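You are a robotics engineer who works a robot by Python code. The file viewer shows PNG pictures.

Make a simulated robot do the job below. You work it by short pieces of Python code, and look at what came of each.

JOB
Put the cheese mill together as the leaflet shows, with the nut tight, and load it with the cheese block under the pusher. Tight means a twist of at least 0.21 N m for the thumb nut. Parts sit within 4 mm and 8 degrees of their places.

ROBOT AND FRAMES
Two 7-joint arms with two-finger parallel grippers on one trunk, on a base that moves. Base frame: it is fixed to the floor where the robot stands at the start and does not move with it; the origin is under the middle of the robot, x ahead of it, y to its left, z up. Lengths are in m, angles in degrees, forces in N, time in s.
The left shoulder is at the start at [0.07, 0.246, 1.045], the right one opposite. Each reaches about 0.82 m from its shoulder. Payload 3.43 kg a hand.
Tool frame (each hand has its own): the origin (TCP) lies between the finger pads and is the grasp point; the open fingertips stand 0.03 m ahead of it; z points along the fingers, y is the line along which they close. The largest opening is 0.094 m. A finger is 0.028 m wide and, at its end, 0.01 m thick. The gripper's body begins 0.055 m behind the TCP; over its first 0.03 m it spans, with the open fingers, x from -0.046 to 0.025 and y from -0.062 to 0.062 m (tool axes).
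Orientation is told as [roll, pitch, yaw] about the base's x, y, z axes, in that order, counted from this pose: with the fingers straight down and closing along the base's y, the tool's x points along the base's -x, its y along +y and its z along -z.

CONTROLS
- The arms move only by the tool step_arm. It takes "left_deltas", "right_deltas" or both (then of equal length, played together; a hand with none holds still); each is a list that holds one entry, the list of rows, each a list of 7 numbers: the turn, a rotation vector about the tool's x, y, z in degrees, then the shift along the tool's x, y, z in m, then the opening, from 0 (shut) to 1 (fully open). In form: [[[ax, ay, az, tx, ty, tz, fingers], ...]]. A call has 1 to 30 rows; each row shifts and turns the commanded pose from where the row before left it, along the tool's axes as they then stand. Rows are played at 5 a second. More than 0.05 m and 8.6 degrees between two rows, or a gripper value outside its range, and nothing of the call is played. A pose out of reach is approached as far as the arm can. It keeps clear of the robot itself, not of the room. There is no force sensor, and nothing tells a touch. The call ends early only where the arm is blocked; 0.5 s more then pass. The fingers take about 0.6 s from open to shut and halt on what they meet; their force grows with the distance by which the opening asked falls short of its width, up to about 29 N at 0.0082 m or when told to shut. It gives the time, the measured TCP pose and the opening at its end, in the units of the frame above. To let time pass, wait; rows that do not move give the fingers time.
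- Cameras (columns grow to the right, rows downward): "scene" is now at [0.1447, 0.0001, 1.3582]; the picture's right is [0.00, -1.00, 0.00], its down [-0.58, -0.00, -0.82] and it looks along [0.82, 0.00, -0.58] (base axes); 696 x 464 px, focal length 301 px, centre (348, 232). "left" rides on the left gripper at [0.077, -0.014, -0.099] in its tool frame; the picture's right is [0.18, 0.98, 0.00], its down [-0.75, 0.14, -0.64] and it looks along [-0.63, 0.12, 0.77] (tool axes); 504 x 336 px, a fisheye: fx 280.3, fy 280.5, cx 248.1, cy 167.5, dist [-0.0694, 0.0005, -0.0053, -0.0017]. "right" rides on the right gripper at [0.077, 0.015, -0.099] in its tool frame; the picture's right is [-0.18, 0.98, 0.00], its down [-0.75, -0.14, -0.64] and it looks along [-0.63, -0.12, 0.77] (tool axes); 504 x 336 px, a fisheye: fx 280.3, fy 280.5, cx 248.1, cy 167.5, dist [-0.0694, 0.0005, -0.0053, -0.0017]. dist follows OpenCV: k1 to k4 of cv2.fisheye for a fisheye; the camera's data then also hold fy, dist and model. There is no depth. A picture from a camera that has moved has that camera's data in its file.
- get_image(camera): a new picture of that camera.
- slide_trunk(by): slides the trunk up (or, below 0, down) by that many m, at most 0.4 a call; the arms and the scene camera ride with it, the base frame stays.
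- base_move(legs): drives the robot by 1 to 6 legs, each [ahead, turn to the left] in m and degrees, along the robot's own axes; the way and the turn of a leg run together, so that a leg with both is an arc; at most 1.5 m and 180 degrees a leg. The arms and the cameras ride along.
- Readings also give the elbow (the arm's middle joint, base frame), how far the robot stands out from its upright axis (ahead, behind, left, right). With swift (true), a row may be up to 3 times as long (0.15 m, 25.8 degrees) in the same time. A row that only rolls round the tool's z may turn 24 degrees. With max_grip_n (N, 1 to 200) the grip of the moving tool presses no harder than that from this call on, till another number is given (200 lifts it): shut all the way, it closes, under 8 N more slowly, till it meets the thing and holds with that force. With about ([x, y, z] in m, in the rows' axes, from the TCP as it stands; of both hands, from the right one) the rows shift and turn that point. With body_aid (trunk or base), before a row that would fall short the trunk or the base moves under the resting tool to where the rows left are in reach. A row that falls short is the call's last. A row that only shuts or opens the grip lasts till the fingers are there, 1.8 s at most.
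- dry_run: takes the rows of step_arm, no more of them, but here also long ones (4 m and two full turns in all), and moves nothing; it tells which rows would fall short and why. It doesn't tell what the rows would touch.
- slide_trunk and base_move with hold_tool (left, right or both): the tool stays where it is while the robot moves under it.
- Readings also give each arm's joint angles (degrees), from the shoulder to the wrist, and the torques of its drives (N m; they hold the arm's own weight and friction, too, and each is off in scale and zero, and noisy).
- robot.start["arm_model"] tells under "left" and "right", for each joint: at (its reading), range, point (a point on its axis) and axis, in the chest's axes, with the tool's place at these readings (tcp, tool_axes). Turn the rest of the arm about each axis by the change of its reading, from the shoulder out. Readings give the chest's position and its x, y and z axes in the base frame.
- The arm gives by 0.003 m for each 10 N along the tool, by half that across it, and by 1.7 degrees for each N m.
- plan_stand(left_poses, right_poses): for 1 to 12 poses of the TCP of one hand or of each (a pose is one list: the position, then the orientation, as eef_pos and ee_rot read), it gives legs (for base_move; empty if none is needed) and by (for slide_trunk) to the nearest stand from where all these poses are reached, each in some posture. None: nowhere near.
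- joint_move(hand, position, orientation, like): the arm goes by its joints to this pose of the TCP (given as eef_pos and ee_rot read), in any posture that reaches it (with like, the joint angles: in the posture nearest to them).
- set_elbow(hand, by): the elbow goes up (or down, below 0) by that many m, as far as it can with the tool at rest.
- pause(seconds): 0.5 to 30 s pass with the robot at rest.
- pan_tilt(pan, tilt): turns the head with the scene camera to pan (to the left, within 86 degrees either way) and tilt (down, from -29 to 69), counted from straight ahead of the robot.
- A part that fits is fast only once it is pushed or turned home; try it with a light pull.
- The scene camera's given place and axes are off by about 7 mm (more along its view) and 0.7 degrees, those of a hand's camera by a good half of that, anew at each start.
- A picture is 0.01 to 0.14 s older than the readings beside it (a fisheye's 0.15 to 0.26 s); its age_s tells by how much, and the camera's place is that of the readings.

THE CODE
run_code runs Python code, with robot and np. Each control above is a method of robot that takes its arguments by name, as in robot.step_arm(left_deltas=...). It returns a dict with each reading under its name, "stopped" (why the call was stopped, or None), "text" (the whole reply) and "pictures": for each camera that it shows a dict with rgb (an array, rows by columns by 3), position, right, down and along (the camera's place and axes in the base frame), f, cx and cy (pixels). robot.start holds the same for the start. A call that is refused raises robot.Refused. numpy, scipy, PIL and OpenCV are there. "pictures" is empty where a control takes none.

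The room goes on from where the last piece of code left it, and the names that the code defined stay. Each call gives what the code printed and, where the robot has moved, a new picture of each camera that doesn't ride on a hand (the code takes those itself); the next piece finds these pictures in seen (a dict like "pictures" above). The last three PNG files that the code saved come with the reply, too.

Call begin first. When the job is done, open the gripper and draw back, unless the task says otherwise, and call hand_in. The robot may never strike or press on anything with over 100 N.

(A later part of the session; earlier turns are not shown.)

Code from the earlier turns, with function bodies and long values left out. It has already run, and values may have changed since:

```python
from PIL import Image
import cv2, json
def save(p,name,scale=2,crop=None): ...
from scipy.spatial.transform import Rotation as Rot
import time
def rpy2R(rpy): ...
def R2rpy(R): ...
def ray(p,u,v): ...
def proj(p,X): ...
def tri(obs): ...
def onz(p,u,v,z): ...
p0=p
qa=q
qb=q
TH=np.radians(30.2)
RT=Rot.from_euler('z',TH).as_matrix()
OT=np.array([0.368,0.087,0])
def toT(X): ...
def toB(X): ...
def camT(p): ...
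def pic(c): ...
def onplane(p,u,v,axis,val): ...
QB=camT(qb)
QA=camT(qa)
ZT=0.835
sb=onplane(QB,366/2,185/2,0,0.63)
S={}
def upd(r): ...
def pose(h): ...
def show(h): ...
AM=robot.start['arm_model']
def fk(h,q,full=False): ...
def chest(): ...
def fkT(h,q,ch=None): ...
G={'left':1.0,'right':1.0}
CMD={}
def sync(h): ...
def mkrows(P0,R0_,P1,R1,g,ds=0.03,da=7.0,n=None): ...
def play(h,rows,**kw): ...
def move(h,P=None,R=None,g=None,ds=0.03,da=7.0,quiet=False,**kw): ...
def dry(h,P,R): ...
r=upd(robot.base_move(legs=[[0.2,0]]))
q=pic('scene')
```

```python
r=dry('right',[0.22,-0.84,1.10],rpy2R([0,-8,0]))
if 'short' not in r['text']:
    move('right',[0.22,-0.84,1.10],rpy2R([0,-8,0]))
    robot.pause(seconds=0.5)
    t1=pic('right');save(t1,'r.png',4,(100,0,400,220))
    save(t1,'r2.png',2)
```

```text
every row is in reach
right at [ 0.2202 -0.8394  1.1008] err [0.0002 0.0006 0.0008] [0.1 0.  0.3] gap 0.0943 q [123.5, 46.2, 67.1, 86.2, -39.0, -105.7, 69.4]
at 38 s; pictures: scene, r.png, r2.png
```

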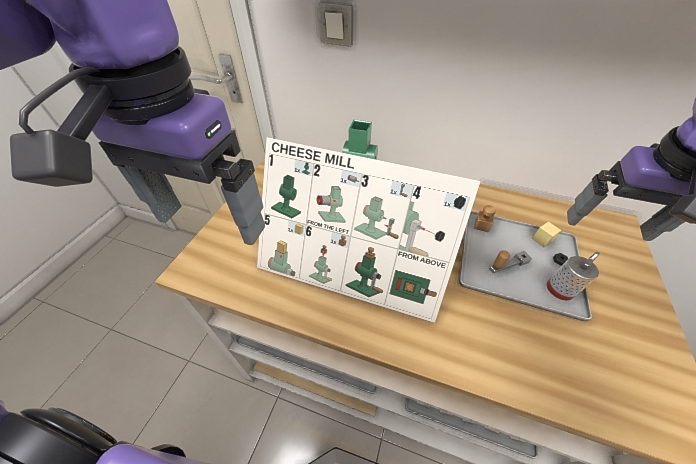

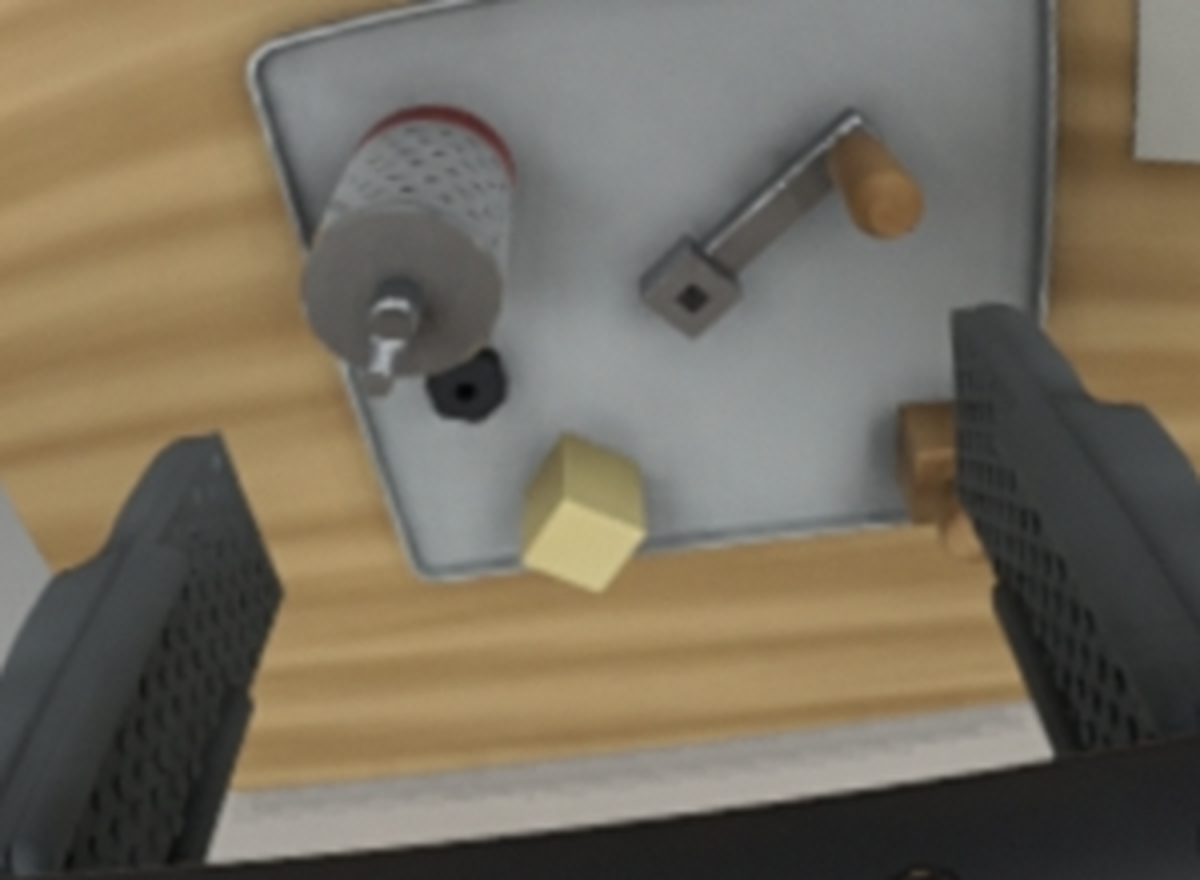

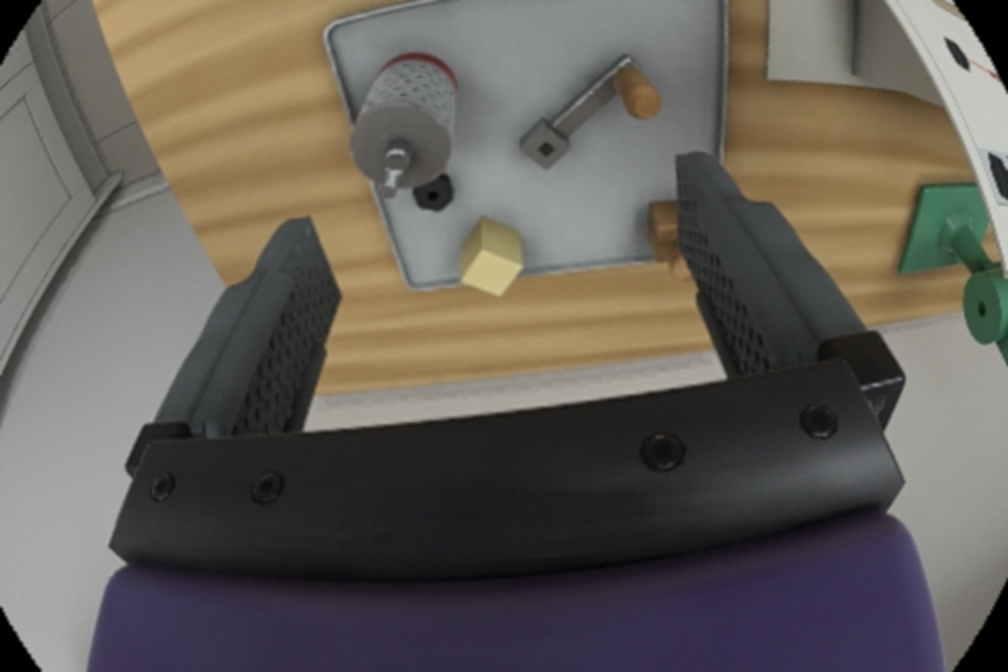

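```python
def view(p,X,fov=30,size=900,up=(0,0,1),name=None,h=None):
    # virtual pinhole view from the same place, looking at X
    o=np.array(p['position']);a=np.array(X,float)-o;a/=np.linalg.norm(a)
    rt=np.cross(a,up);rt/=np.linalg.norm(rt);dn=np.cross(a,rt)
    h=h or size
    f=size/2/np.tan(np.radians(fov/2))
    uu,vv=np.meshgrid(np.arange(size),np.arange(h))
    D=((uu-size/2)/f)[...,None]*rt+((vv-h/2)/f)[...,None]*dn+a
    m=proj(p,o+D.reshape(-1,3)).reshape(h,size,2).astype(np.float32)
    im=cv2.remap(np.ascontiguousarray(p['rgb']).astype(np.uint8),m[...,0]-PO,m[...,1]-PO,cv2.INTER_CUBIC)
    v=dict(rgb=im,position=o,right=rt,down=dn,along=a,f=f,cx=size/2,cy=h/2)
    if name: Image.fromarray(im).save(name)
    return v
PO=0.0
move('right',[0.08,-0.75,1.13],rpy2R([0,-25,0]))
r=dry('right',[0.12,-0.53,1.05],rpy2R([0,-38,0]))
if 'short' not in r['text']:
    move('right',[0.12,-0.53,1.05],rpy2R([0,-38,0]))
    robot.pause(seconds=0.5)
    t2=pic('right');view(t2,[0.19,-0.53,0.97],80,1200,name='r.png',h=1000)
```

```text
right at [ 0.0793 -0.7488  1.1292] err [-0.0007  0.0012 -0.0008] [ 0.1 -0.1 -0.3] gap 0.0943 q [139.8, 55.3, 69.1, 127.3, -48.9, -98.4, 99.1]
every row is in reach
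right at [ 0.1221 -0.5296  1.0486] err [ 0.0021  0.0004 -0.0014] [-0.2  0.1  0.1] gap 0.0943 q [126.3, 9.5, 69.6, 108.2, -73.8, -84.4, 124.6]
at 43 s; pictures: scene, r.png
```

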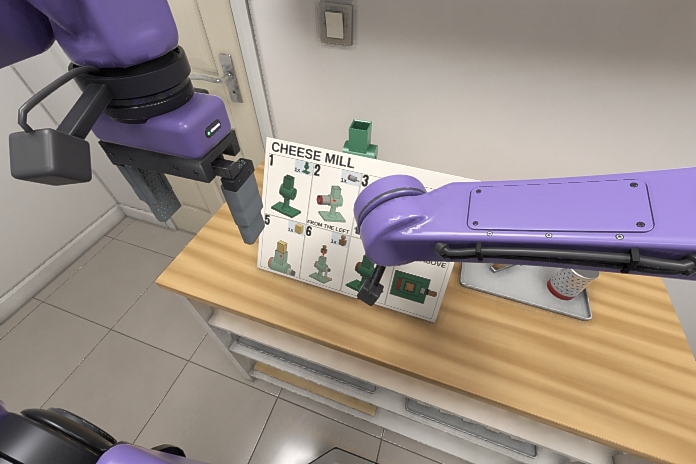

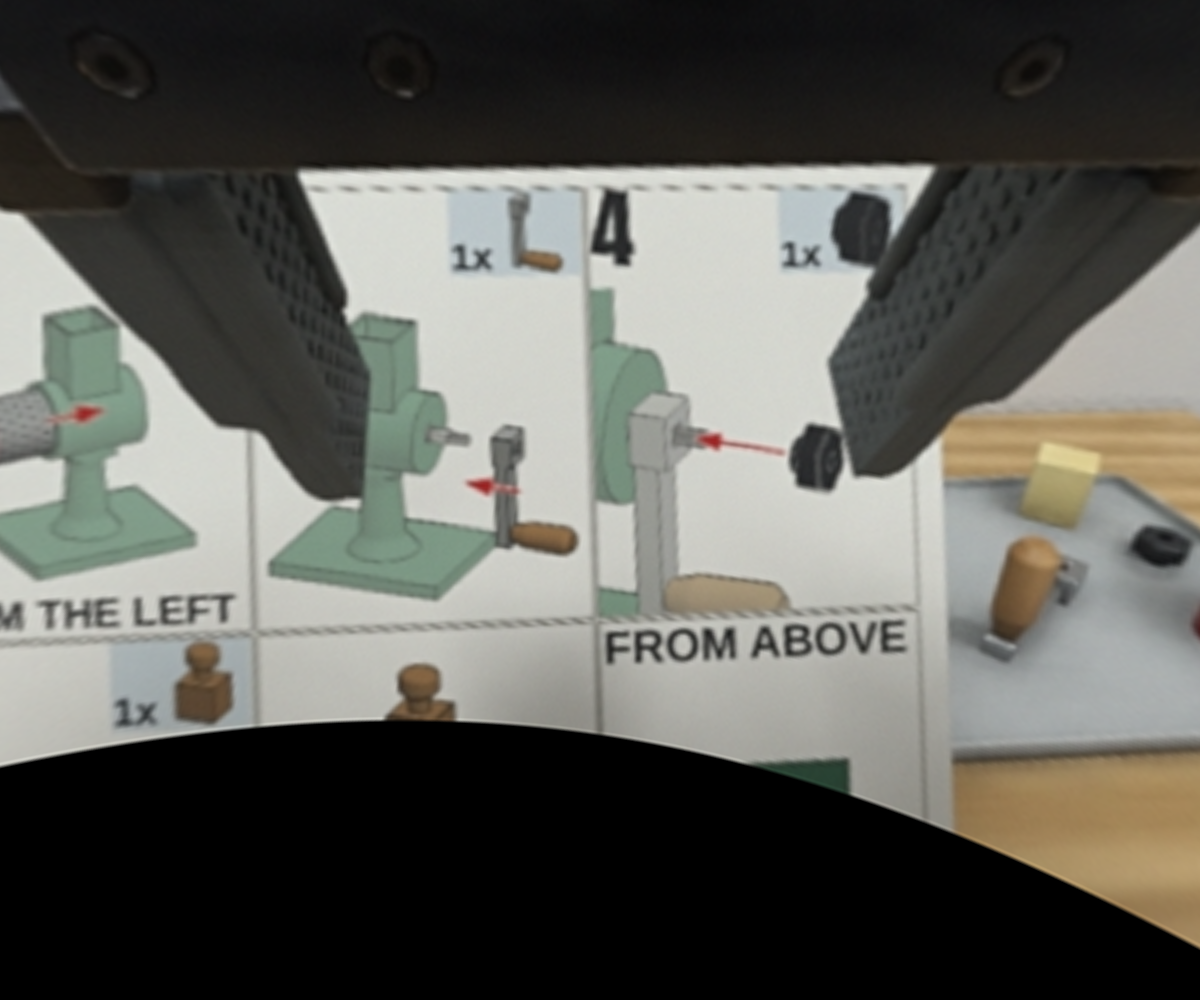

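```python
move('right',[0.075,-0.53,0.965],rpy2R([0,-33,0]))
robot.pause(seconds=0.5)
t3=pic('right');view(t3,[0.16,-0.53,0.915],75,1200,name='r.png',h=700)
move('right',[0.075,-0.42,0.965],rpy2R([0,-33,15]))
robot.pause(seconds=0.5)
t4=pic('right');view(t4,[0.16,-0.39,0.915],85,1200,name='r2.png',h=700)
move('right',[0.05,-0.55,1.05],rpy2R([0,-33,0]))
```

```text
right at [ 0.0733 -0.5311  0.9639] err [-0.0017 -0.0011 -0.0011] [0.2 0.1 0. ] gap 0.0943 q [121.7, 5.9, 64.7, 114.8, -79.8, -79.8, 134.6]
right at [ 0.0752 -0.4201  0.966 ] err [ 0.0002 -0.0001  0.001 ] [-0.1 -0.1 -0.4] gap 0.0943 q [114.2, -7.7, 70.9, 96.9, -80.9, -77.9, 118.0]
right at [ 0.0515 -0.5469  1.0507] err [0.0015 0.0031 0.0007] [0.2 0.2 0.4] gap 0.0943 q [130.7, 14.0, 73.0, 119.9, -65.6, -86.6, 130.0]
at 48 s; pictures: scene, r.png, r2.png
```

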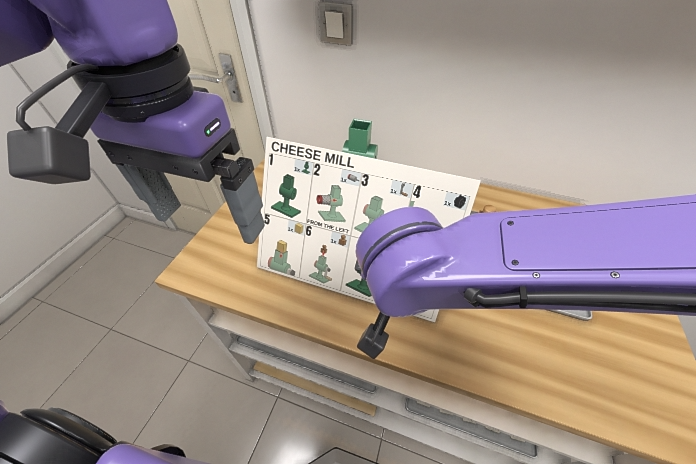

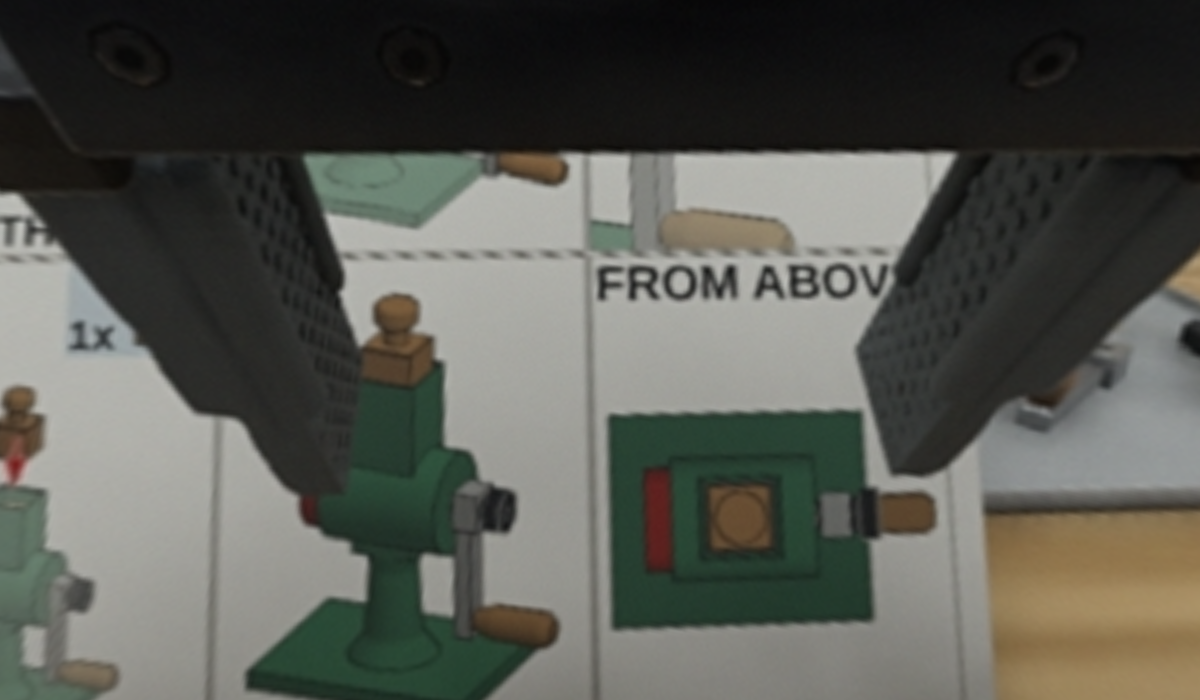

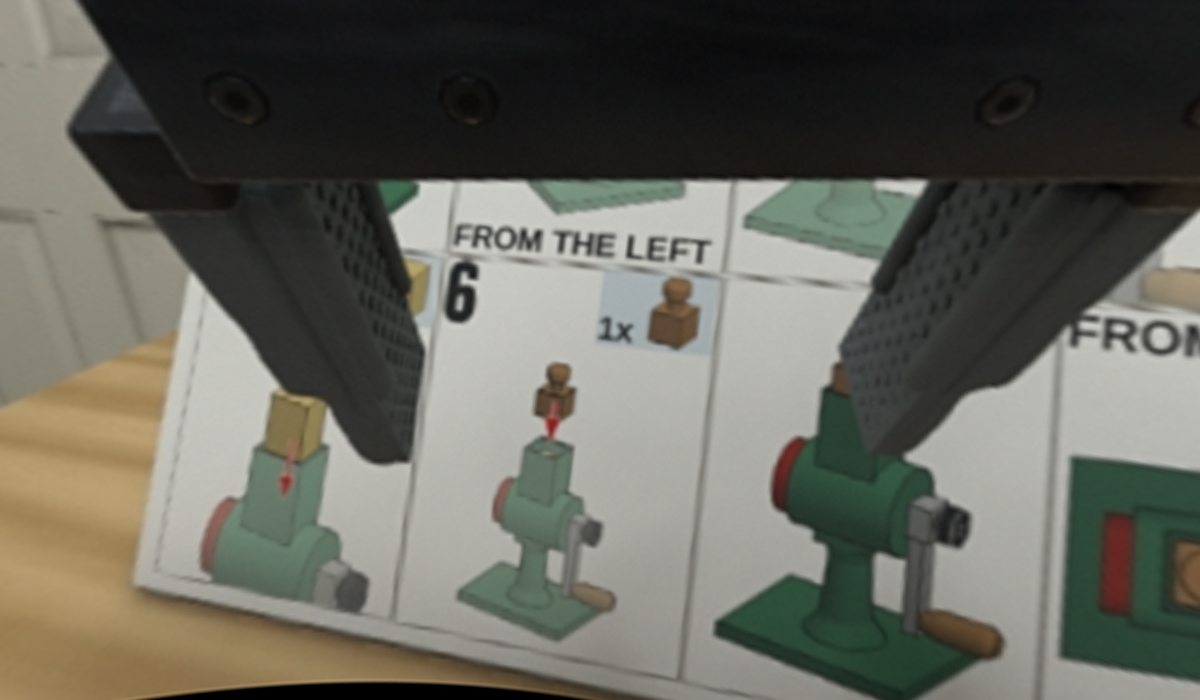

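```python
LIM=np.array(AM['left']['range'])
def ik1(h,P,R,q0,ch=None,iters=80,w0=0.0):
    c,C=ch or chest();Pc=C.T@(np.array(P)-c);Rc=C.T@R
    q=np.array(q0,float)
    for it in range(iters):
        p_,r_,pts,axs=fk(h,q,True)
        e=np.r_[Pc-p_,0.3*Rot.from_matrix(Rc@r_.T).as_rotvec()]
        if np.linalg.norm(e)<2e-4: return q
        J=np.vstack([np.cross(axs,p_-pts).T,0.3*axs.T])
        act=np.ones(7)
        for _ in range(3):
            Ja=J*act
            dq=Ja.T@np.linalg.solve(Ja@Ja.T+1e-4*np.eye(6),e)
            bad=((q>=LIM[:,1]-1.01)&(dq>0))|((q<=LIM[:,0]+1.01)&(dq<0))
            if not bad.any():break
            act[bad]=0
        dq=np.degrees(dq);m=np.abs(dq).max()
        if m>20:dq*=20/m
        q=np.clip(q+dq,LIM[:,0]+1,LIM[:,1]-1)
    return None
def margin(q): return float(np.min(np.minimum(q-LIM[:,0],LIM[:,1]-q)))
def iks(h,P,R,ch=None,n=30,seed=0):
    rg=np.random.default_rng(seed);out=[]
    for i in range(n):
        q0=LIM[:,0]+(LIM[:,1]-LIM[:,0])*(0.1+0.8*rg.random(7))
        if i==0:q0=S[h+'_joint angles']
        q=ik1(h,P,R,q0,ch,50)
        if q is not None: out.append(q)
    return out
def spheres(h,q,ch=None,gap=0.094):
    P,R,pts,axs=fkT(h,q,ch);sp=[]
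    for t in np.linspace(0,1,6): sp.append(np.r_[pts[1]*(1-t)+pts[3]*t,0.065])
    for t in np.linspace(0,1,8): sp.append(np.r_[pts[3]*(1-t)+pts[5]*t,0.06])
    return np.vstack([sp,handsp(h,P,R,gap)])
def handsp(h,P,R,gap=0.094):
    s=1 if h=='right' else -1
    L=[[0,0,-0.19,0.055],[0,0,-0.15,0.045],[0,0,-0.12,0.045],[0.08,s*0.015,-0.105,0.028],[0.055,s*0.01,-0.125,0.018]]
    for x in(-0.028,0.007):
        for y in(-0.045,-0.015,0.015,0.045):
            for z in(-0.073,-0.10): L.append([x,y,z,0.02])
    for sy in(-1,1):
        for x in(-0.007,0.007):
            for z in(0.023,0.01,-0.005): L.append([x,sy*(gap/2+0.006),z,0.007])
            for z in(-0.02,-0.035,-0.05): L.append([x,sy*(gap/2+0.01),z,0.01])
    L=np.array(L);return np.c_[L[:,:3]@R.T+P,L[:,3]]
def dbox(X,c,hs,Rb=np.eye(3)):
    d=np.abs((X-c)@Rb)-hs
    return np.linalg.norm(np.maximum(d,0),axis=1)+np.minimum(d.max(1),0)
ang=np.arctan2(0.13,0.262)
OBS={'leaf':(np.array([0.19,-0.425,0.97]),np.array([0.004,0.222,0.15]),Rot.from_euler('y',ang).as_matrix()),
     'table':(np.array([0.305,-0.56,0.435]),np.array([0.32,0.57,0.40]),np.eye(3)),
     'wall':(np.array([1.13,-0.5,1.0]),np.array([0.5,3,2]),np.eye(3)),
     'shelf':(np.array([0.5,-0.7,1.42]),np.array([0.14,0.7,0.06]),np.eye(3)),
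     'mill':(np.array([0.457,-0.354,0.945]),np.array([0.04,0.05,0.11]),np.eye(3))}
def clear(sp,skip=()):
    return {k:round(float((dbox(sp[:,:3],*v)-sp[:,3]).min()),3) for k,v in OBS.items() if k not in skip}
def chestAt(u,v,hd,z): return np.array([u,v,z]),Rot.from_euler('z',hd,degrees=True).as_matrix()
def Rzx(z,x):
    z=np.array(z,float);z/=np.linalg.norm(z);x=np.array(x,float);x=x-z*(x@z);x/=np.linalg.norm(x)
    return np.c_[x,np.cross(z,x),z]
def rep(h,P,R,ch=None,n=30,top=5,skip=()):
    sols=iks(h,P,R,ch,n);L=[]
    for q in sols:
        c=clear(spheres(h,q,ch),skip);L.append((min(c.values()),margin(q),q,c))
    L.sort(key=lambda t:-(min(t[0],0.04)*1000+min(t[1],30)))
    for t in L[:top]: print(t[2].round(0),'m',round(t[1]),min(t[3].items(),key=lambda kv:kv[1]),'elb',fkT(h,t[2],ch)[2][3].round(2))
    if not L: print('none')
    return [t[2] for t in L]
t0=time.time()
print(chest())
ch=chestAt(-0.29,-0.578,0,1.24)
rep('right',[0.40,-0.58,1.08],Rzx([0.35,0.6,-0.7],[-0.3,-0.7,-0.5]),ch)
print(time.time()-t0)
rep('left',[0.36,-0.2,1.10],Rzx([0.5,-0.4,-0.7],[-0.6,0.5,-0.5]),ch)
```

```text
(array([-0.3523, -0.579 ,  1.1413]), array([[ 1.    , -0.0029,  0.0001],
       [ 0.0029,  1.    ,  0.0002],
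       [-0.0001, -0.0002,  1.    ]]))
[ 89.  20.  87.  61. -57. -52. -19.] m 43 ('leaf', 0.053) elb [ 0.06 -0.89  1.23]
[110.  11.  46.  61.  -7. -36. -46.] m 34 ('leaf', 0.053) elb [ 0.06 -0.86  1.32]
[ 97.  19.  73.  61. -44. -46. -25.] m 42 ('leaf', 0.053) elb [ 0.06 -0.89  1.26]
[ 76.  18. 111.  61.  70.  65. 132.] m 36 ('leaf', 0.053) elb [ 0.06 -0.89  1.18]
[ 95.  19.  76.  61. 109.  47. 132.] m 40 ('leaf', 0.053) elb [ 0.06 -0.89  1.26]
0.5888538360595703
[133.  49.  21.  77.  -2. -43. -51.] m 37 ('leaf', 0.034) elb [-0.06 -0.12  1.36]
[136.  23. -10.  77.  58. -50. -82.] m 34 ('leaf', 0.034) elb [-0.02 -0.21  1.41]
[136.  25.  -9.  77.  54. -49. -81.] m 34 ('leaf', 0.034) elb [-0.02 -0.21  1.41]
[119.  60.  48.  77. 123.  50. 122.] m 41 ('leaf', 0.034) elb [-0.07 -0.09  1.3 ]
[119.  60.  48.  77. 123.  50. 122.] m 41 ('leaf', 0.034) elb [-0.07 -0.09  1.3 ]
at 48 s; pictures: none, as the robot has not moved
```

```python
move('right',[0.05,-0.75,1.13],rpy2R([0,-30,10]))
upd(robot.slide_trunk(by=0.1))
r=upd(robot.base_move(legs=[[0.06,0]]));print(r['stopped'],chest())
def pathcheck(h,P1,R1,skip=(),n=12):
    P0,R0_=pose(h);rv=Rot.from_matrix(R0_.T@R1).as_rotvec();q=np.array(S[h+'_joint angles']);w={};mm=999
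    for t in np.linspace(0,1,n+1)[1:]:
        P=P0+(np.array(P1)-P0)*t;R=R0_@Rot.from_rotvec(rv*t).as_matrix()
        q2=ik1(h,P,R,q)
        if q2 is None: print('ik fails at',t); return None
        q=q2;mm=min(mm,margin(q))
        for k,v in clear(spheres(h,q,gap=S[h+'_finger_gap']),skip).items(): w[k]=min(w.get(k,9),v)
    print('path',w,'margin',round(mm),q.round(0));return min(w.values())
def smove(h,P,R,minc=0.02,skip=(),**kw):
    R=pose(h)[1] if R is None else R
    c=pathcheck(h,P,R,skip)
    if c is None or c<minc: raise Exception('path not clear')
    P0,R0_=pose(h);rows=mkrows(P0,R0_,np.array(P,float),R,G[h],0.05,8.5)
    if len(rows)<=30:
        t=robot.dry_run(**{h+'_deltas':[rows]})['text']
        if 'every row' not in t: print(t); raise Exception('dry run')
    return move(h,P,R,**kw)
Rv=Rzx([0.35,0.5,-0.8],[-0.3,-0.7,-0.5])
smove('right',[0.30,-0.70,1.20],Rv)
smove('right',[0.42,-0.55,1.02],Rv)
robot.pause(seconds=0.5)
m1=pic('right');view(m1,[0.457,-0.38,0.95],75,1000,name='r.png')
```

```text
right at [ 0.0491 -0.7526  1.1296] err [-0.0009 -0.0026 -0.0004] [-0.1 -0.2 -0.2] gap 0.0943 q [138.0, 64.8, 74.7, 136.9, -52.9, -96.8, 91.6]
None (array([-0.2868, -0.5799,  1.2415]), array([[ 1.    , -0.0036,  0.0044],
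       [ 0.0036,  1.    ,  0.0001],
       [-0.0044, -0.0001,  1.    ]]))
path {'leaf': 0.063, 'table': 0.33, 'wall': 0.266, 'shelf': 0.055, 'mill': 0.316} margin 9 [107.  48.  87.  96. -54. -71.   2.]
right at [ 0.2939 -0.7012  1.2024] err [-0.0061 -0.0012  0.0024] [-0.2 -0.2  0. ] gap 0.0943 q [108.6, 48.1, 84.6, 95.3, -52.4, -70.8, 1.2]
path {'leaf': 0.028, 'table': 0.15, 'wall': 0.146, 'shelf': 0.053, 'mill': 0.104} margin 27 [ 85.   4.  85.  40. -59. -56. -21.]
right at [ 0.4208 -0.5482  1.0207] err [0.0008 0.0018 0.0007] [-0.  -0.1  0.1] gap 0.0943 q [85.6, 3.7, 84.9, 39.1, -58.0, -56.5, -20.9]
at 59 s; pictures: scene, r.png
```

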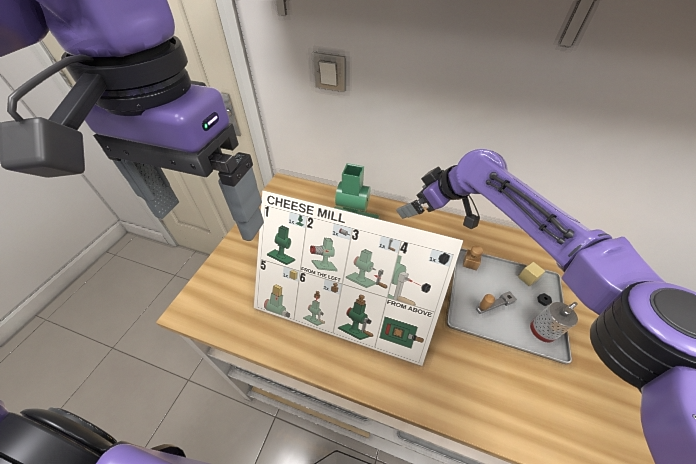

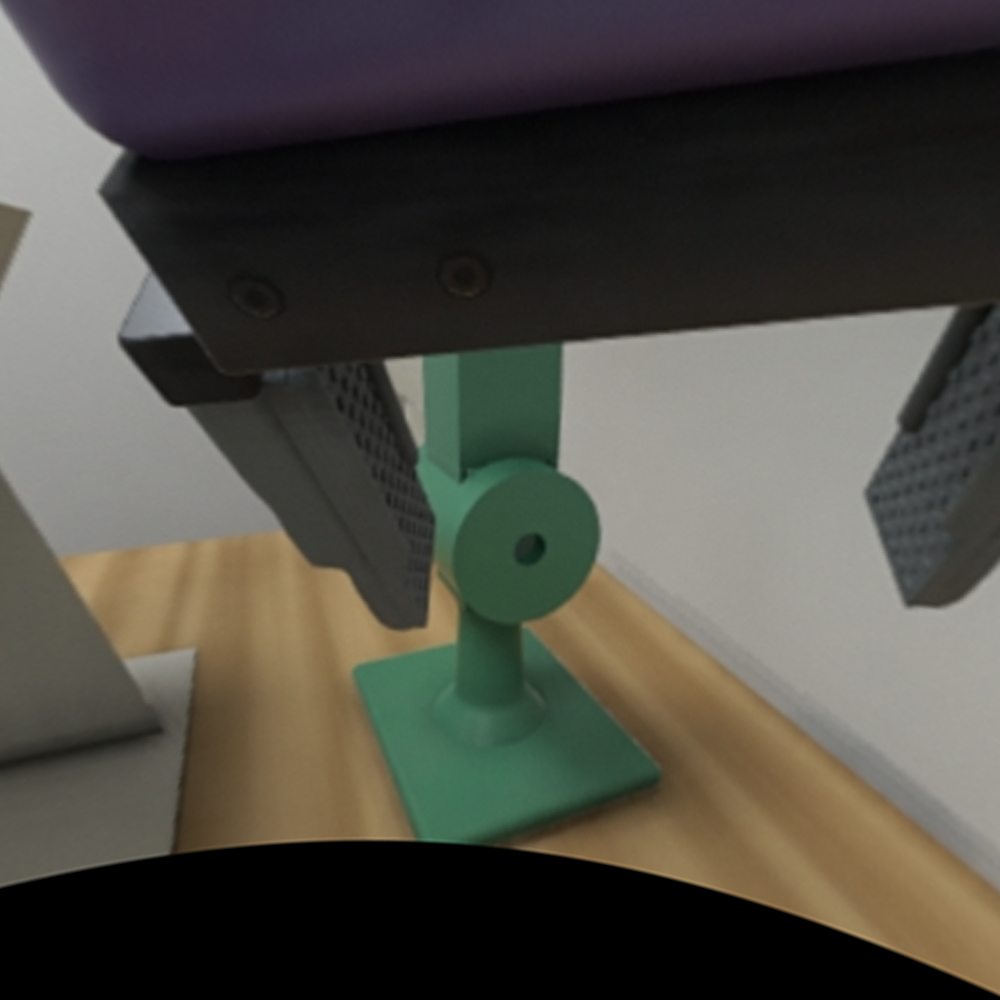

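```python
def snap(c,wait=0.5):
    upd(robot.pause(seconds=wait)); p=pic(c)
    if c!='scene': p['tool']=pose(c);p['cam']=c;p['gap']=S[c+'_finger_gap']
    else: p['cam']='scene';p['head']=(chest(),tuple(S['head pan, tilt']))
    ALL.append(p);p['id']=len(ALL)-1
    return p
ALL=[]
m1=snap('right')
Rv2=Rzx([0.45,0.35,-0.8],[-0.5,-0.6,-0.5])
smove('right',[0.43,-0.50,1.12],Rzx([0.45,0.3,-0.85],[-0.3,-0.8,-0.5]),minc=0.015)
m2=snap('right');view(m2,[0.457,-0.36,0.96],70,1000,name='r.png')
print(m2['position'])
```

```text
ik fails at 1.0
Traceback (most recent call last):
  File "code14", line 11, in <module>
    smove('right',[0.43,-0.50,1.12],Rzx([0.45,0.3,-0.85],[-0.3,-0.8,-0.5]),minc=0.015)
    ~~~~~^^^^^^^^^^^^^^^^^^^^^^^^^^^^^^^^^^^^^^^^^^^^^^^^^^^^^^^^^^^^^^^^^^^^^^^^^^^^^
  File "code13", line 17, in smove
    if c is None or c<minc: raise Exception('path not clear')
                            ^^^^^^^^^^^^^^^^^^^^^^^^^^^^^^^^^
Exception: path not clear
at 59 s; pictures: scene
```

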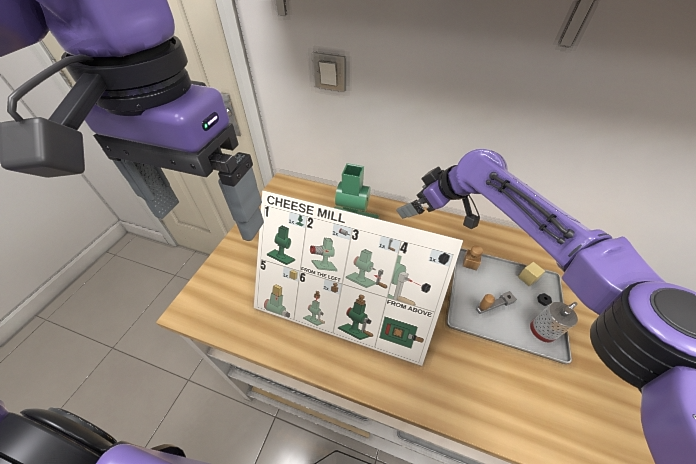

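```python
smove('right',[0.42,-0.52,1.11],Rzx([0.5,0.4,-0.77],[-0.3,-0.7,-0.5]),minc=0.015)
m2=snap('right');view(m2,[0.457,-0.36,0.96],70,1000,name='r.png')
print(m2['position'])
show('left')
Pl=np.array([0.20,-0.15,1.22]);Rl=Rzx([0.6,-0.3,-0.7],[-0.6,0.5,-0.5])
sol=rep('left',Pl,Rl,n=40,top=10)
```

```text
path {'leaf': 0.035, 'table': 0.157, 'wall': 0.145, 'shelf': 0.05, 'mill': 0.076} margin 26 [ 98.   3.  78.  49. -67. -55.  -0.]
right at [ 0.4207 -0.5212  1.1102] err [ 0.0007 -0.0012  0.0002] [0.2 0.2 0.1] gap 0.0943 q [97.2, 3.1, 78.8, 48.2, -67.4, -55.1, -1.2]
[ 0.3365 -0.6111  1.1372]
left P [ 0.0167 -0.3396  1.3118] rpy [-0.3  0.   0.7] gap 0.094 q [169.1, 61.9, 55.5, 122.1, 88.6, 133.5, -173.0] elb [-0.1799 -0.086   1.3923]
[122.  96.  80. 110.  80.  81. 134.] m 34 ('leaf', 0.105) elb [-0.22 -0.04  1.23]
[127.  97.  75. 110.  79.  82. 134.] m 34 ('leaf', 0.105) elb [-0.22 -0.04  1.23]
[123.  96.  79. 110. -54. -81.   0.] m 34 ('leaf', 0.105) elb [-0.22 -0.04  1.23]
[ 83.  97. 116. 110. -52. -76.  -3.] m 31 ('leaf', 0.105) elb [-0.23 -0.04  1.25]
[113.  96.  88. 110.  81.  80. 134.] m 34 ('leaf', 0.105) elb [-0.23 -0.04  1.24]
[ -39.   83. -118.  110.  -55.  -84.    2.] m 27 ('leaf', 0.105) elb [-0.22 -0.04  1.22]
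[ 69.  98. 129. 110. -50. -74.  -4.] m 18 ('leaf', 0.105) elb [-0.24 -0.04  1.26]
[ -51.   83. -106.  110.  -54.  -82.    1.] m 15 ('leaf', 0.105) elb [-0.22 -0.04  1.23]
[158.  -5. -47. 110.  93. -75. -97.] m 12 ('leaf', 0.105) elb [-0.1  -0.34  1.5 ]
[ 59. 100. 137. 110.  91.  72. 135.] m 10 ('leaf', 0.105) elb [-0.24 -0.04  1.27]
at 61 s; pictures: scene, r.png
```

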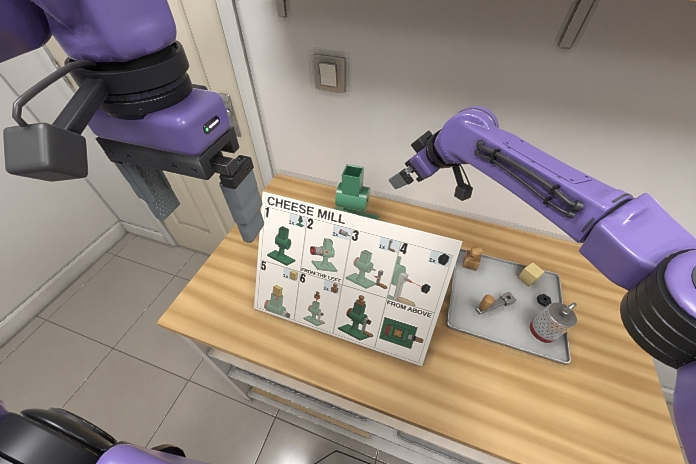

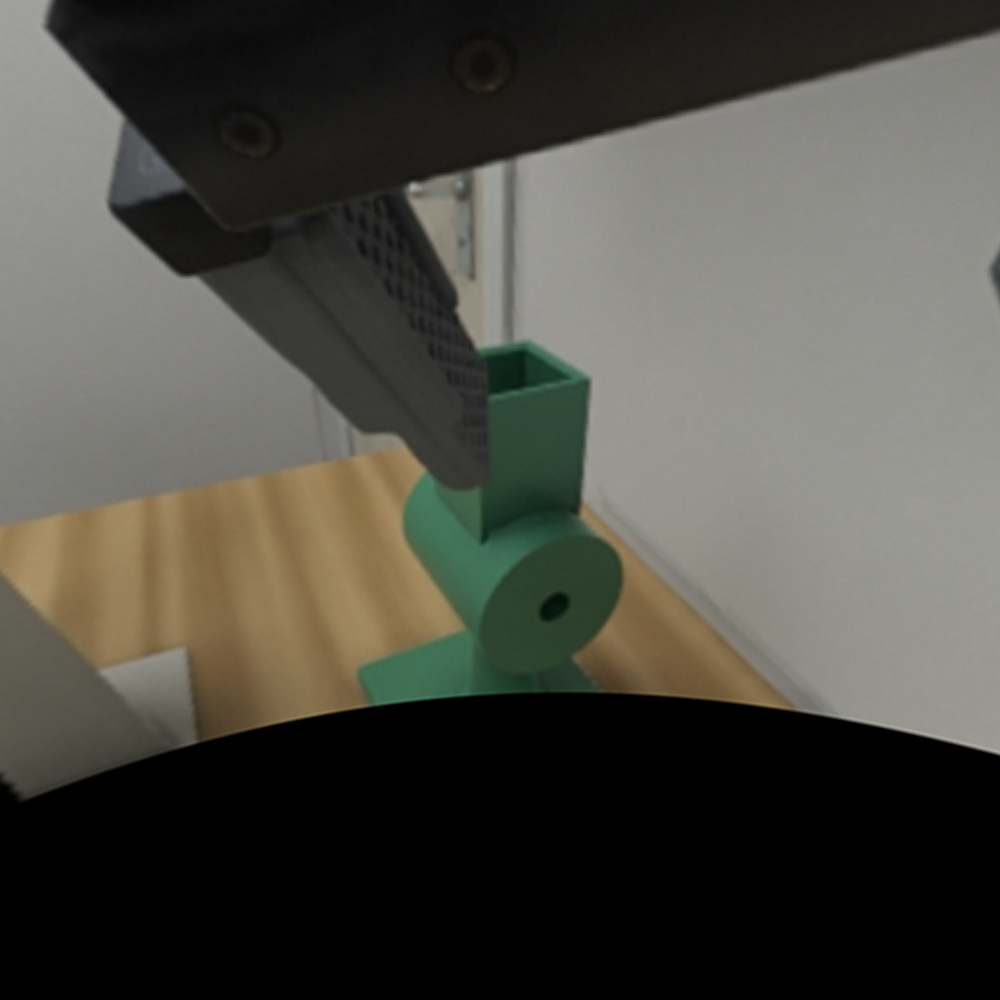

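```python
def jmove(h,P,R,like=None):
    kw={} if like is None else dict(like=[float(x) for x in like])
    r=upd(robot.joint_move(hand=h,position=[float(x) for x in toB(P)],orientation=[float(x) for x in R2rpy(RT@R)],**kw))
    P1,R1=pose(h);print(h,'at',P1,'err',(P1-P).round(4),Rot.from_matrix(R1@R.T).as_rotvec(degrees=True).round(1),'q',S[h+'_joint angles'])
    return r
Pl=np.array([0.12,-0.2,1.26])
ql=ik1('left',Pl,Rl,[123,96,79,110,-54,-81,0]);print(ql)
jmove('left',Pl,Rl,ql)
Rl2=Rzx([0.42,-0.35,-0.8],[-0.4,0.7,-0.5])
smove('left',[0.30,-0.12,1.15],Rl2)
smove('left',[0.40,-0.17,1.04],Rl2)
m3=snap('left');view(m3,[0.457,-0.34,0.95],75,1000,name='l.png')
```

```text
[128.0083 104.5706  87.3408 126.788  -47.0861 -94.4494  17.0462]
left at [ 0.1196 -0.2     1.2597] err [-0.0004 -0.     -0.0003] [-0.1  0.1  0.1] q [51.9, 123.5, 146.5, 126.8, -33.1, -61.8, -9.5]
path {'leaf': 0.036, 'table': 0.276, 'wall': 0.268, 'shelf': 0.092, 'mill': 0.208} margin 1 [  59.   66.  144.   77.  -57. -101.  -22.]
left at [ 0.2994 -0.12    1.151 ] err [-0.0006  0.      0.001 ] [-0.1  0.  -0.3] gap 0.094 q [74.0, 70.9, 122.1, 76.3, -51.0, -92.7, -26.7]
path {'leaf': 0.034, 'table': 0.166, 'wall': 0.168, 'shelf': 0.081, 'mill': 0.094} margin 25 [ 71.  47. 119.  50. -63. -80. -40.]
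left at [ 0.4004 -0.1693  1.0387] err [ 0.0004  0.0007 -0.0013] [ 0.1  0.  -0. ] gap 0.094 q [73.4, 47.7, 115.2, 49.8, -60.7, -79.1, -40.0]
at 71 s; pictures: scene, l.png
```

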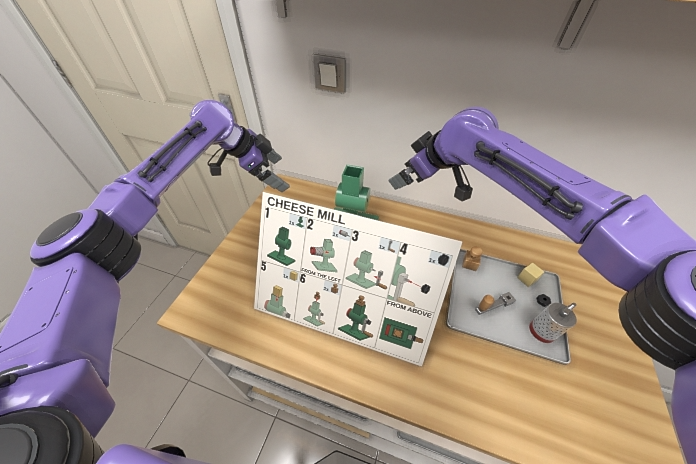

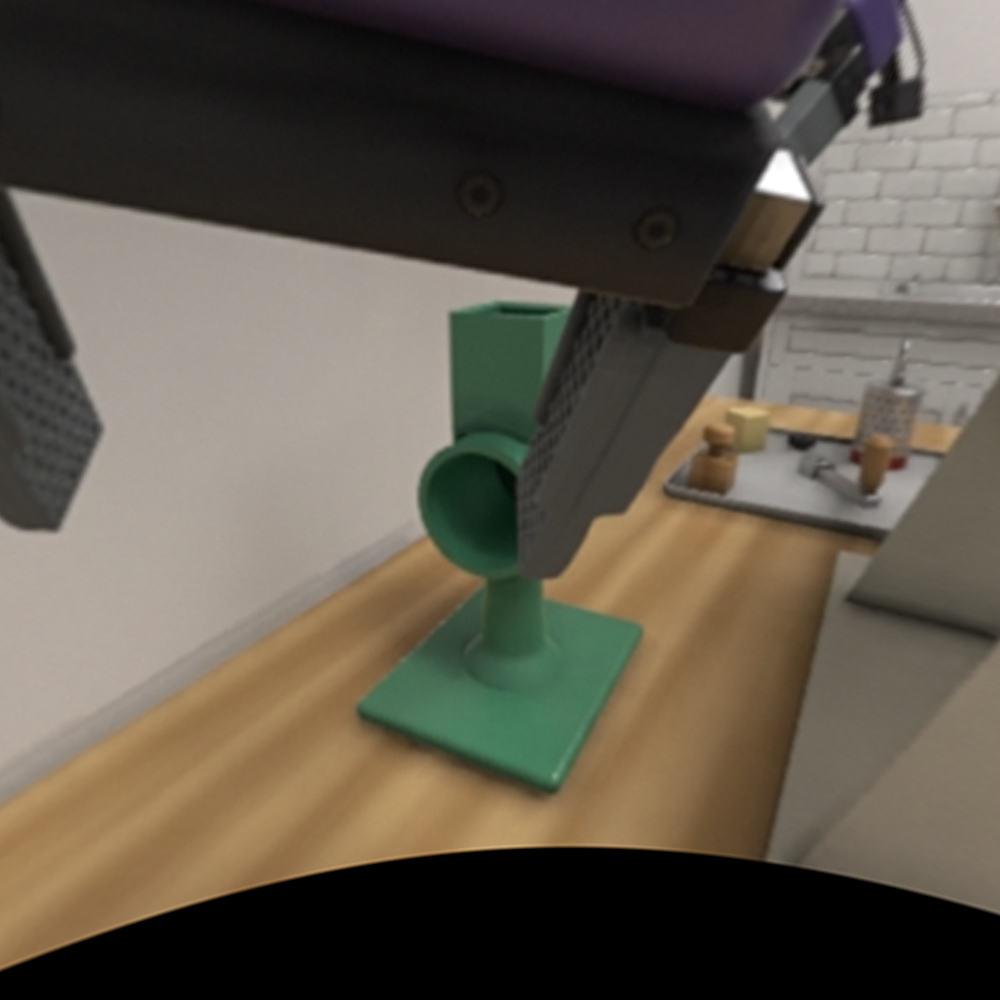

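```python
V1=view(m1,[0.457,-0.38,0.95],75,1000);V2=view(m2,[0.457,-0.36,0.96],70,1000);V3=view(m3,[0.457,-0.34,0.95],75,1000)
print('hole',tri([(V1,530,549),(V2,554,606)]))
print('plate front-left top',tri([(V1,354,670),(V2,359,670),(V3,556,782)]))
print('plate back-left top',tri([(V1,527,631),(V3,359,708)]))
print('plate back-right top',onz(V1,661,770,0.845))
print('plate front-right top',onz(V3,643,626,0.845))
print('hopper back-left top',tri([(V2,527,342),(V3,451,313)]))
print('hopper back-right top',tri([(V2,590,378),(V3,498,302)]))
print('leaf foot corner',tri([(V1,194,649),(V2,187,648)]),onz(V3,836,552,ZT))
for a in[(455,555),(599,527),(527,457),(525,623)]: print(onplane(V1,*a,1,-0.40))
```

```text
hole (array([ 0.4564, -0.4147,  0.939 ]), [0.0005, 0.0005])
plate front-left top (array([ 0.3967, -0.3022,  0.8262]), [0.0041, 0.0046, 0.0086])
plate back-left top (array([ 0.5153, -0.2952,  0.8255]), [0.0064, 0.0064])
plate back-right top [ 0.5011 -0.4602  0.845 ]
plate front-right top [ 0.4029 -0.4243  0.845 ]
hopper back-left top (array([ 0.4808, -0.3419,  1.0317]), [0.0054, 0.0054])
hopper back-right top (array([ 0.4835, -0.3902,  1.0321]), [0.0051, 0.0051])
leaf foot corner (array([ 0.3012, -0.2295,  0.8176]), [0.0002, 0.0002]) [ 0.3056 -0.6122  0.835 ]
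[ 0.428 -0.4    0.935]
[ 0.4993 -0.4     0.9376]
[ 0.4616 -0.4     0.9756]
[ 0.4618 -0.4     0.8942]
at 71 s; pictures: none, as the robot has not moved
```

```python
ZT=0.815
OBS['table']=(np.array([0.305,-0.56,0.415]),np.array([0.32,0.57,0.40]),np.eye(3))
OBS['mill']=(np.array([0.457,-0.365,0.925]),np.array([0.04,0.05,0.11]),np.eye(3))
smove('left',[0.30,-0.10,1.17],Rl2)
smove('left',[0.15,-0.10,1.2],Rl2)
smove('right',[0.30,-0.72,1.18],Rv)
smove('right',[0.15,-0.76,1.18],rpy2R([0,-30,20]))
upd(robot.base_move(legs=[[-0.2,0]]));upd(robot.slide_trunk(by=-0.05));print(chest())
CAMP={'left':np.array([0.077,-0.014,-0.099]),'right':np.array([0.077,0.015,-0.099])}
def lookpose(h,X,d,dist,xdir,g=None):
    s=1 if h=='right' else -1
    g=np.array([-0.38,-s*0.075,0.92]) if g is None else np.array(g,float);g/=np.linalg.norm(g)
    A=Rzx(g,[1,0,0]);B=Rzx(d,xdir);R=B@A.T
    d=np.array(d)/np.linalg.norm(d)
    return np.array(X)-d*dist-R@CAMP[h],R
def dirv(az,el): 
    az,el=np.radians([az,el]);return np.array([np.cos(el)*np.cos(az),np.cos(el)*np.sin(az),np.sin(el)])
def rollx(d,phi,base=(0,0,-1)):
    return Rot.from_rotvec(np.array(d)*np.radians(phi)).apply(np.array(base,float))
CAL={'left':[],'right':[]}
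XL=np.array([0.19,-0.425,0.965])
def calrun(h,specs):
    for az,el,phi,dist,dv in specs:
        d=dirv(az,el);P,R=lookpose(h,XL+[0,dv,0],d,dist,rollx(d,phi))
        try: smove(h,P,R,minc=0.02,quiet=True)
        except Exception as e: print('skip',az,el,phi);continue
        CAL[h].append(snap(h))
calrun('right',[(25,-35,0,0.30,-0.05),(30,-25,-40,0.28,-0.03),(10,-45,-70,0.28,-0.03),(0,-30,-35,0.24,0),(0,-25,0,0.32,0),(-10,-40,35,0.26,0),(10,-20,60,0.27,-0.05),(30,-40,30,0.25,-0.05),(15,-15,0,0.23,-0.05),(25,-35,0,0.33,-0.1)])
print(len(CAL['right']))
smove('right',[0.0,-0.80,1.10],rpy2R([0,-30,10]))
```

```text
path {'leaf': 0.045, 'table': 0.196, 'wall': 0.175, 'shelf': 0.073, 'mill': 0.113} margin 28 [ 80.  70. 119.  72. -48. -97. -27.]
left at [ 0.2994 -0.101   1.1694] err [-0.0006 -0.001  -0.0006] [0.1 0.  0.2] gap 0.094 q [78.3, 70.3, 120.8, 72.1, -48.9, -97.0, -26.9]
path {'leaf': 0.065, 'table': 0.318, 'wall': 0.281, 'shelf': 0.088, 'mill': 0.252} margin 26 [ 76. 102. 121. 104. -35. -93. -26.]
left at [ 0.1511 -0.0981  1.2006] err [0.0011 0.0019 0.0006] [ 0.3 -0.3 -0.1] gap 0.094 q [77.9, 101.7, 118.6, 103.5, -35.9, -92.6, -26.1]
path {'leaf': 0.036, 'table': 0.259, 'wall': 0.155, 'shelf': 0.042, 'mill': 0.097} margin 32 [106.  51.  83.  96. -53. -68.  -3.]
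right at [ 0.2987 -0.7192  1.1797] err [-0.0013  0.0008 -0.0003] [ 0.2 -0.3  0. ] gap 0.0943 q [105.8, 51.1, 83.7, 96.1, -53.9, -67.9, -2.9]
path {'leaf': 0.056, 'table': 0.33, 'wall': 0.28, 'shelf': 0.081, 'mill': 0.329} margin 10 [127.  68.  73. 134. -66. -85.  72.]
right at [ 0.1499 -0.761   1.1793] err [-0.0001 -0.001  -0.0007] [-0.  -0.1 -0.3] gap 0.0943 q [127.7, 68.0, 71.3, 133.9, -66.1, -84.8, 72.3]
(array([-0.4908, -0.5787,  1.1941]), array([[ 1.    , -0.0041,  0.0001],
       [ 0.0041,  1.    ,  0.    ],
       [-0.0001,  0.    ,  1.    ]]))
path {'leaf': 0.1, 'table': 0.246, 'wall': 0.505, 'shelf': 0.312, 'mill': 0.333} margin 13 [110.  20.  76.  92. -75. -67.  69.]
path {'leaf': 0.095, 'table': 0.19, 'wall': 0.5, 'shelf': 0.316, 'mill': 0.31} margin 34 [ 112.   11.   68.   98. -100.  -69.   58.]
path {'leaf': 0.09, 'table': 0.192, 'wall': 0.48, 'shelf': 0.308, 'mill': 0.278} margin 2 [ 110.  -21.   70.   52.  -65. -100.   32.]
ik fails at 0.8333333333333333
skip 0 -30 -35
path {'leaf': 0.096, 'table': 0.216, 'wall': 0.486, 'shelf': 0.311, 'mill': 0.285} margin 3 [125. -10.  64.  87. -79. -71. 121.]
path {'leaf': 0.085, 'table': 0.202, 'wall': 0.484, 'shelf': 0.312, 'mill': 0.275} margin 14 [115.  -7.  65.  72. -75. -63. 140.]
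path {'leaf': 0.089, 'table': 0.146, 'wall': 0.489, 'shelf': 0.319, 'mill': 0.28} margin 1 [  92.   30.   74.  111. -149.  -54.  171.]
path {'leaf': 0.047, 'table': 0.151, 'wall': 0.469, 'shelf': 0.262, 'mill': 0.285} margin 5 [111.  16.  65.  76. -50. -49.  59.]
path {'leaf': 0.046, 'table': 0.181, 'wall': 0.47, 'shelf': 0.273, 'mill': 0.287} margin 23 [ 123.    0.   47.   96. -117.  -43.  122.]
path {'leaf': 0.062, 'table': 0.188, 'wall': 0.49, 'shelf': 0.323, 'mill': 0.309} margin 25 [136.  23.  52. 104. -60. -47.  58.]
9
path {'leaf': 0.132, 'table': 0.255, 'wall': 0.533, 'shelf': 0.328, 'mill': 0.397} margin 9 [161.  49.  26. 127. -67. -55.  66.]
right at [-0.0005 -0.8011  1.1004] err [-0.0005 -0.0011  0.0004] [0.3 0.1 0.1] gap 0.0943 q [158.1, 51.9, 28.7, 127.1, -69.0, -57.5, 66.8]
at 107 s; pictures: scene
```

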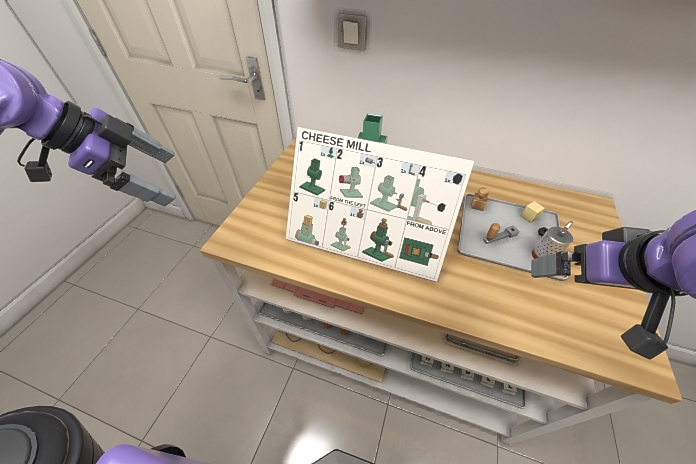

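```python
calrun('left',[(-20,-35,30,0.32,0.05),(-30,-25,50,0.28,0.03),(-10,-45,70,0.28,0.03),(0,-30,35,0.24,0),(0,-25,0,0.32,0),(10,-40,-35,0.26,0),(-10,-20,-60,0.27,0.05),(-30,-40,-30,0.25,0.05),(-15,-15,0,0.23,0.05),(15,-35,0,0.3,-0.03),(-25,-35,0,0.33,0.1)])
print(len(CAL['left']))
smove('left',[0.0,-0.12,1.10],rpy2R([0,-30,-10]))
CAL['scene']=[]
for pan,tilt in[(18,48),(0,35),(-15,50),(25,30)]:
    upd(robot.pan_tilt(pan=pan,tilt=tilt));CAL['scene'].append(snap('scene'))
upd(robot.pan_tilt(pan=0,tilt=45))
def sheet(ims,cols,name,sc=1):
    ims=[np.asarray(i) for i in ims];h=max(i.shape[0] for i in ims);w=max(i.shape[1] for i in ims);rows=-(-len(ims)//cols)
    A=np.zeros((rows*h,cols*w,3),np.uint8)
    for k,i in enumerate(ims): A[k//cols*h:k//cols*h+i.shape[0],k%cols*w:k%cols*w+i.shape[1]]=i
    save(A,name,sc)
LP=dict(o=np.array([0.19,-0.425,0.965]),e1=np.array([0,-1,0.]),e2=-np.array([np.sin(ang),0,np.cos(ang)]))
def rect(p,LP,res=0.001,W=480,H=340):
    uu,vv=np.meshgrid(np.arange(W),np.arange(H))
    X=LP['o']+((uu-W/2)*res)[...,None]*LP['e1']+((vv-H/2)*res)[...,None]*LP['e2']
    m=proj(p,X.reshape(-1,3)).reshape(H,W,2).astype(np.float32)
    return cv2.remap(np.ascontiguousarray(p['rgb']).astype(np.uint8),m[...,0],m[...,1],cv2.INTER_CUBIC),m
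sheet([rect(p,LP)[0] for p in CAL['right']+CAL['left']+CAL['scene']],5,'c.png',0.7)
```

```text
path {'leaf': 0.131, 'table': 0.242, 'wall': 0.523, 'shelf': 0.329, 'mill': 0.319} margin 23 [ 75.  63. 118. 118. -82. -98.  36.]
path {'leaf': 0.101, 'table': 0.181, 'wall': 0.506, 'shelf': 0.33, 'mill': 0.295} margin 20 [  66.   69.  114.  124. -111.  -71.    9.]
path {'leaf': 0.091, 'table': 0.185, 'wall': 0.481, 'shelf': 0.309, 'mill': 0.276} margin 21 [  85.   40.  104.  106.  -87. -120.   29.]
path {'leaf': 0.074, 'table': 0.185, 'wall': 0.479, 'shelf': 0.308, 'mill': 0.27} margin 38 [  78.   37.  105.  105. -100. -110.   68.]
path {'leaf': 0.081, 'table': 0.188, 'wall': 0.492, 'shelf': 0.332, 'mill': 0.28} margin 15 [  73.   56.  113.  129. -100.  -99.   97.]
path {'leaf': 0.085, 'table': 0.203, 'wall': 0.484, 'shelf': 0.311, 'mill': 0.278} margin 17 [ 72.  49. 117. 109. -93. -91. 121.]
path {'leaf': 0.088, 'table': 0.147, 'wall': 0.487, 'shelf': 0.317, 'mill': 0.28} margin 24 [  46.   81.  122.  119. -103.  -21.   83.]
path {'leaf': 0.047, 'table': 0.15, 'wall': 0.469, 'shelf': 0.262, 'mill': 0.259} margin 26 [ 73.  55. 118.  84. -58. -86.  43.]
path {'leaf': 0.047, 'table': 0.181, 'wall': 0.47, 'shelf': 0.273, 'mill': 0.259} margin 28 [  59.   68.  116.  116. -115.  -52.   52.]
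path {'leaf': 0.063, 'table': 0.188, 'wall': 0.491, 'shelf': 0.334, 'mill': 0.278} margin 27 [  83.   33.  108.  106.  -84. -119.  119.]
path {'leaf': 0.128, 'table': 0.246, 'wall': 0.528, 'shelf': 0.324, 'mill': 0.327} margin 13 [ 63.  73. 134. 107. -64. -91.  31.]
11
path {'leaf': 0.133, 'table': 0.255, 'wall': 0.534, 'shelf': 0.329, 'mill': 0.343} margin 21 [ 65.  95. 124. 110. -64. -81.  29.]
left at [ 0.0007 -0.1202  1.0995] err [ 0.0007 -0.0002 -0.0005] [-0.2  0.1 -0.2] gap 0.094 q [69.5, 95.2, 120.7, 110.4, -64.0, -81.9, 29.6]
at 143 s; pictures: scene, c.png
```

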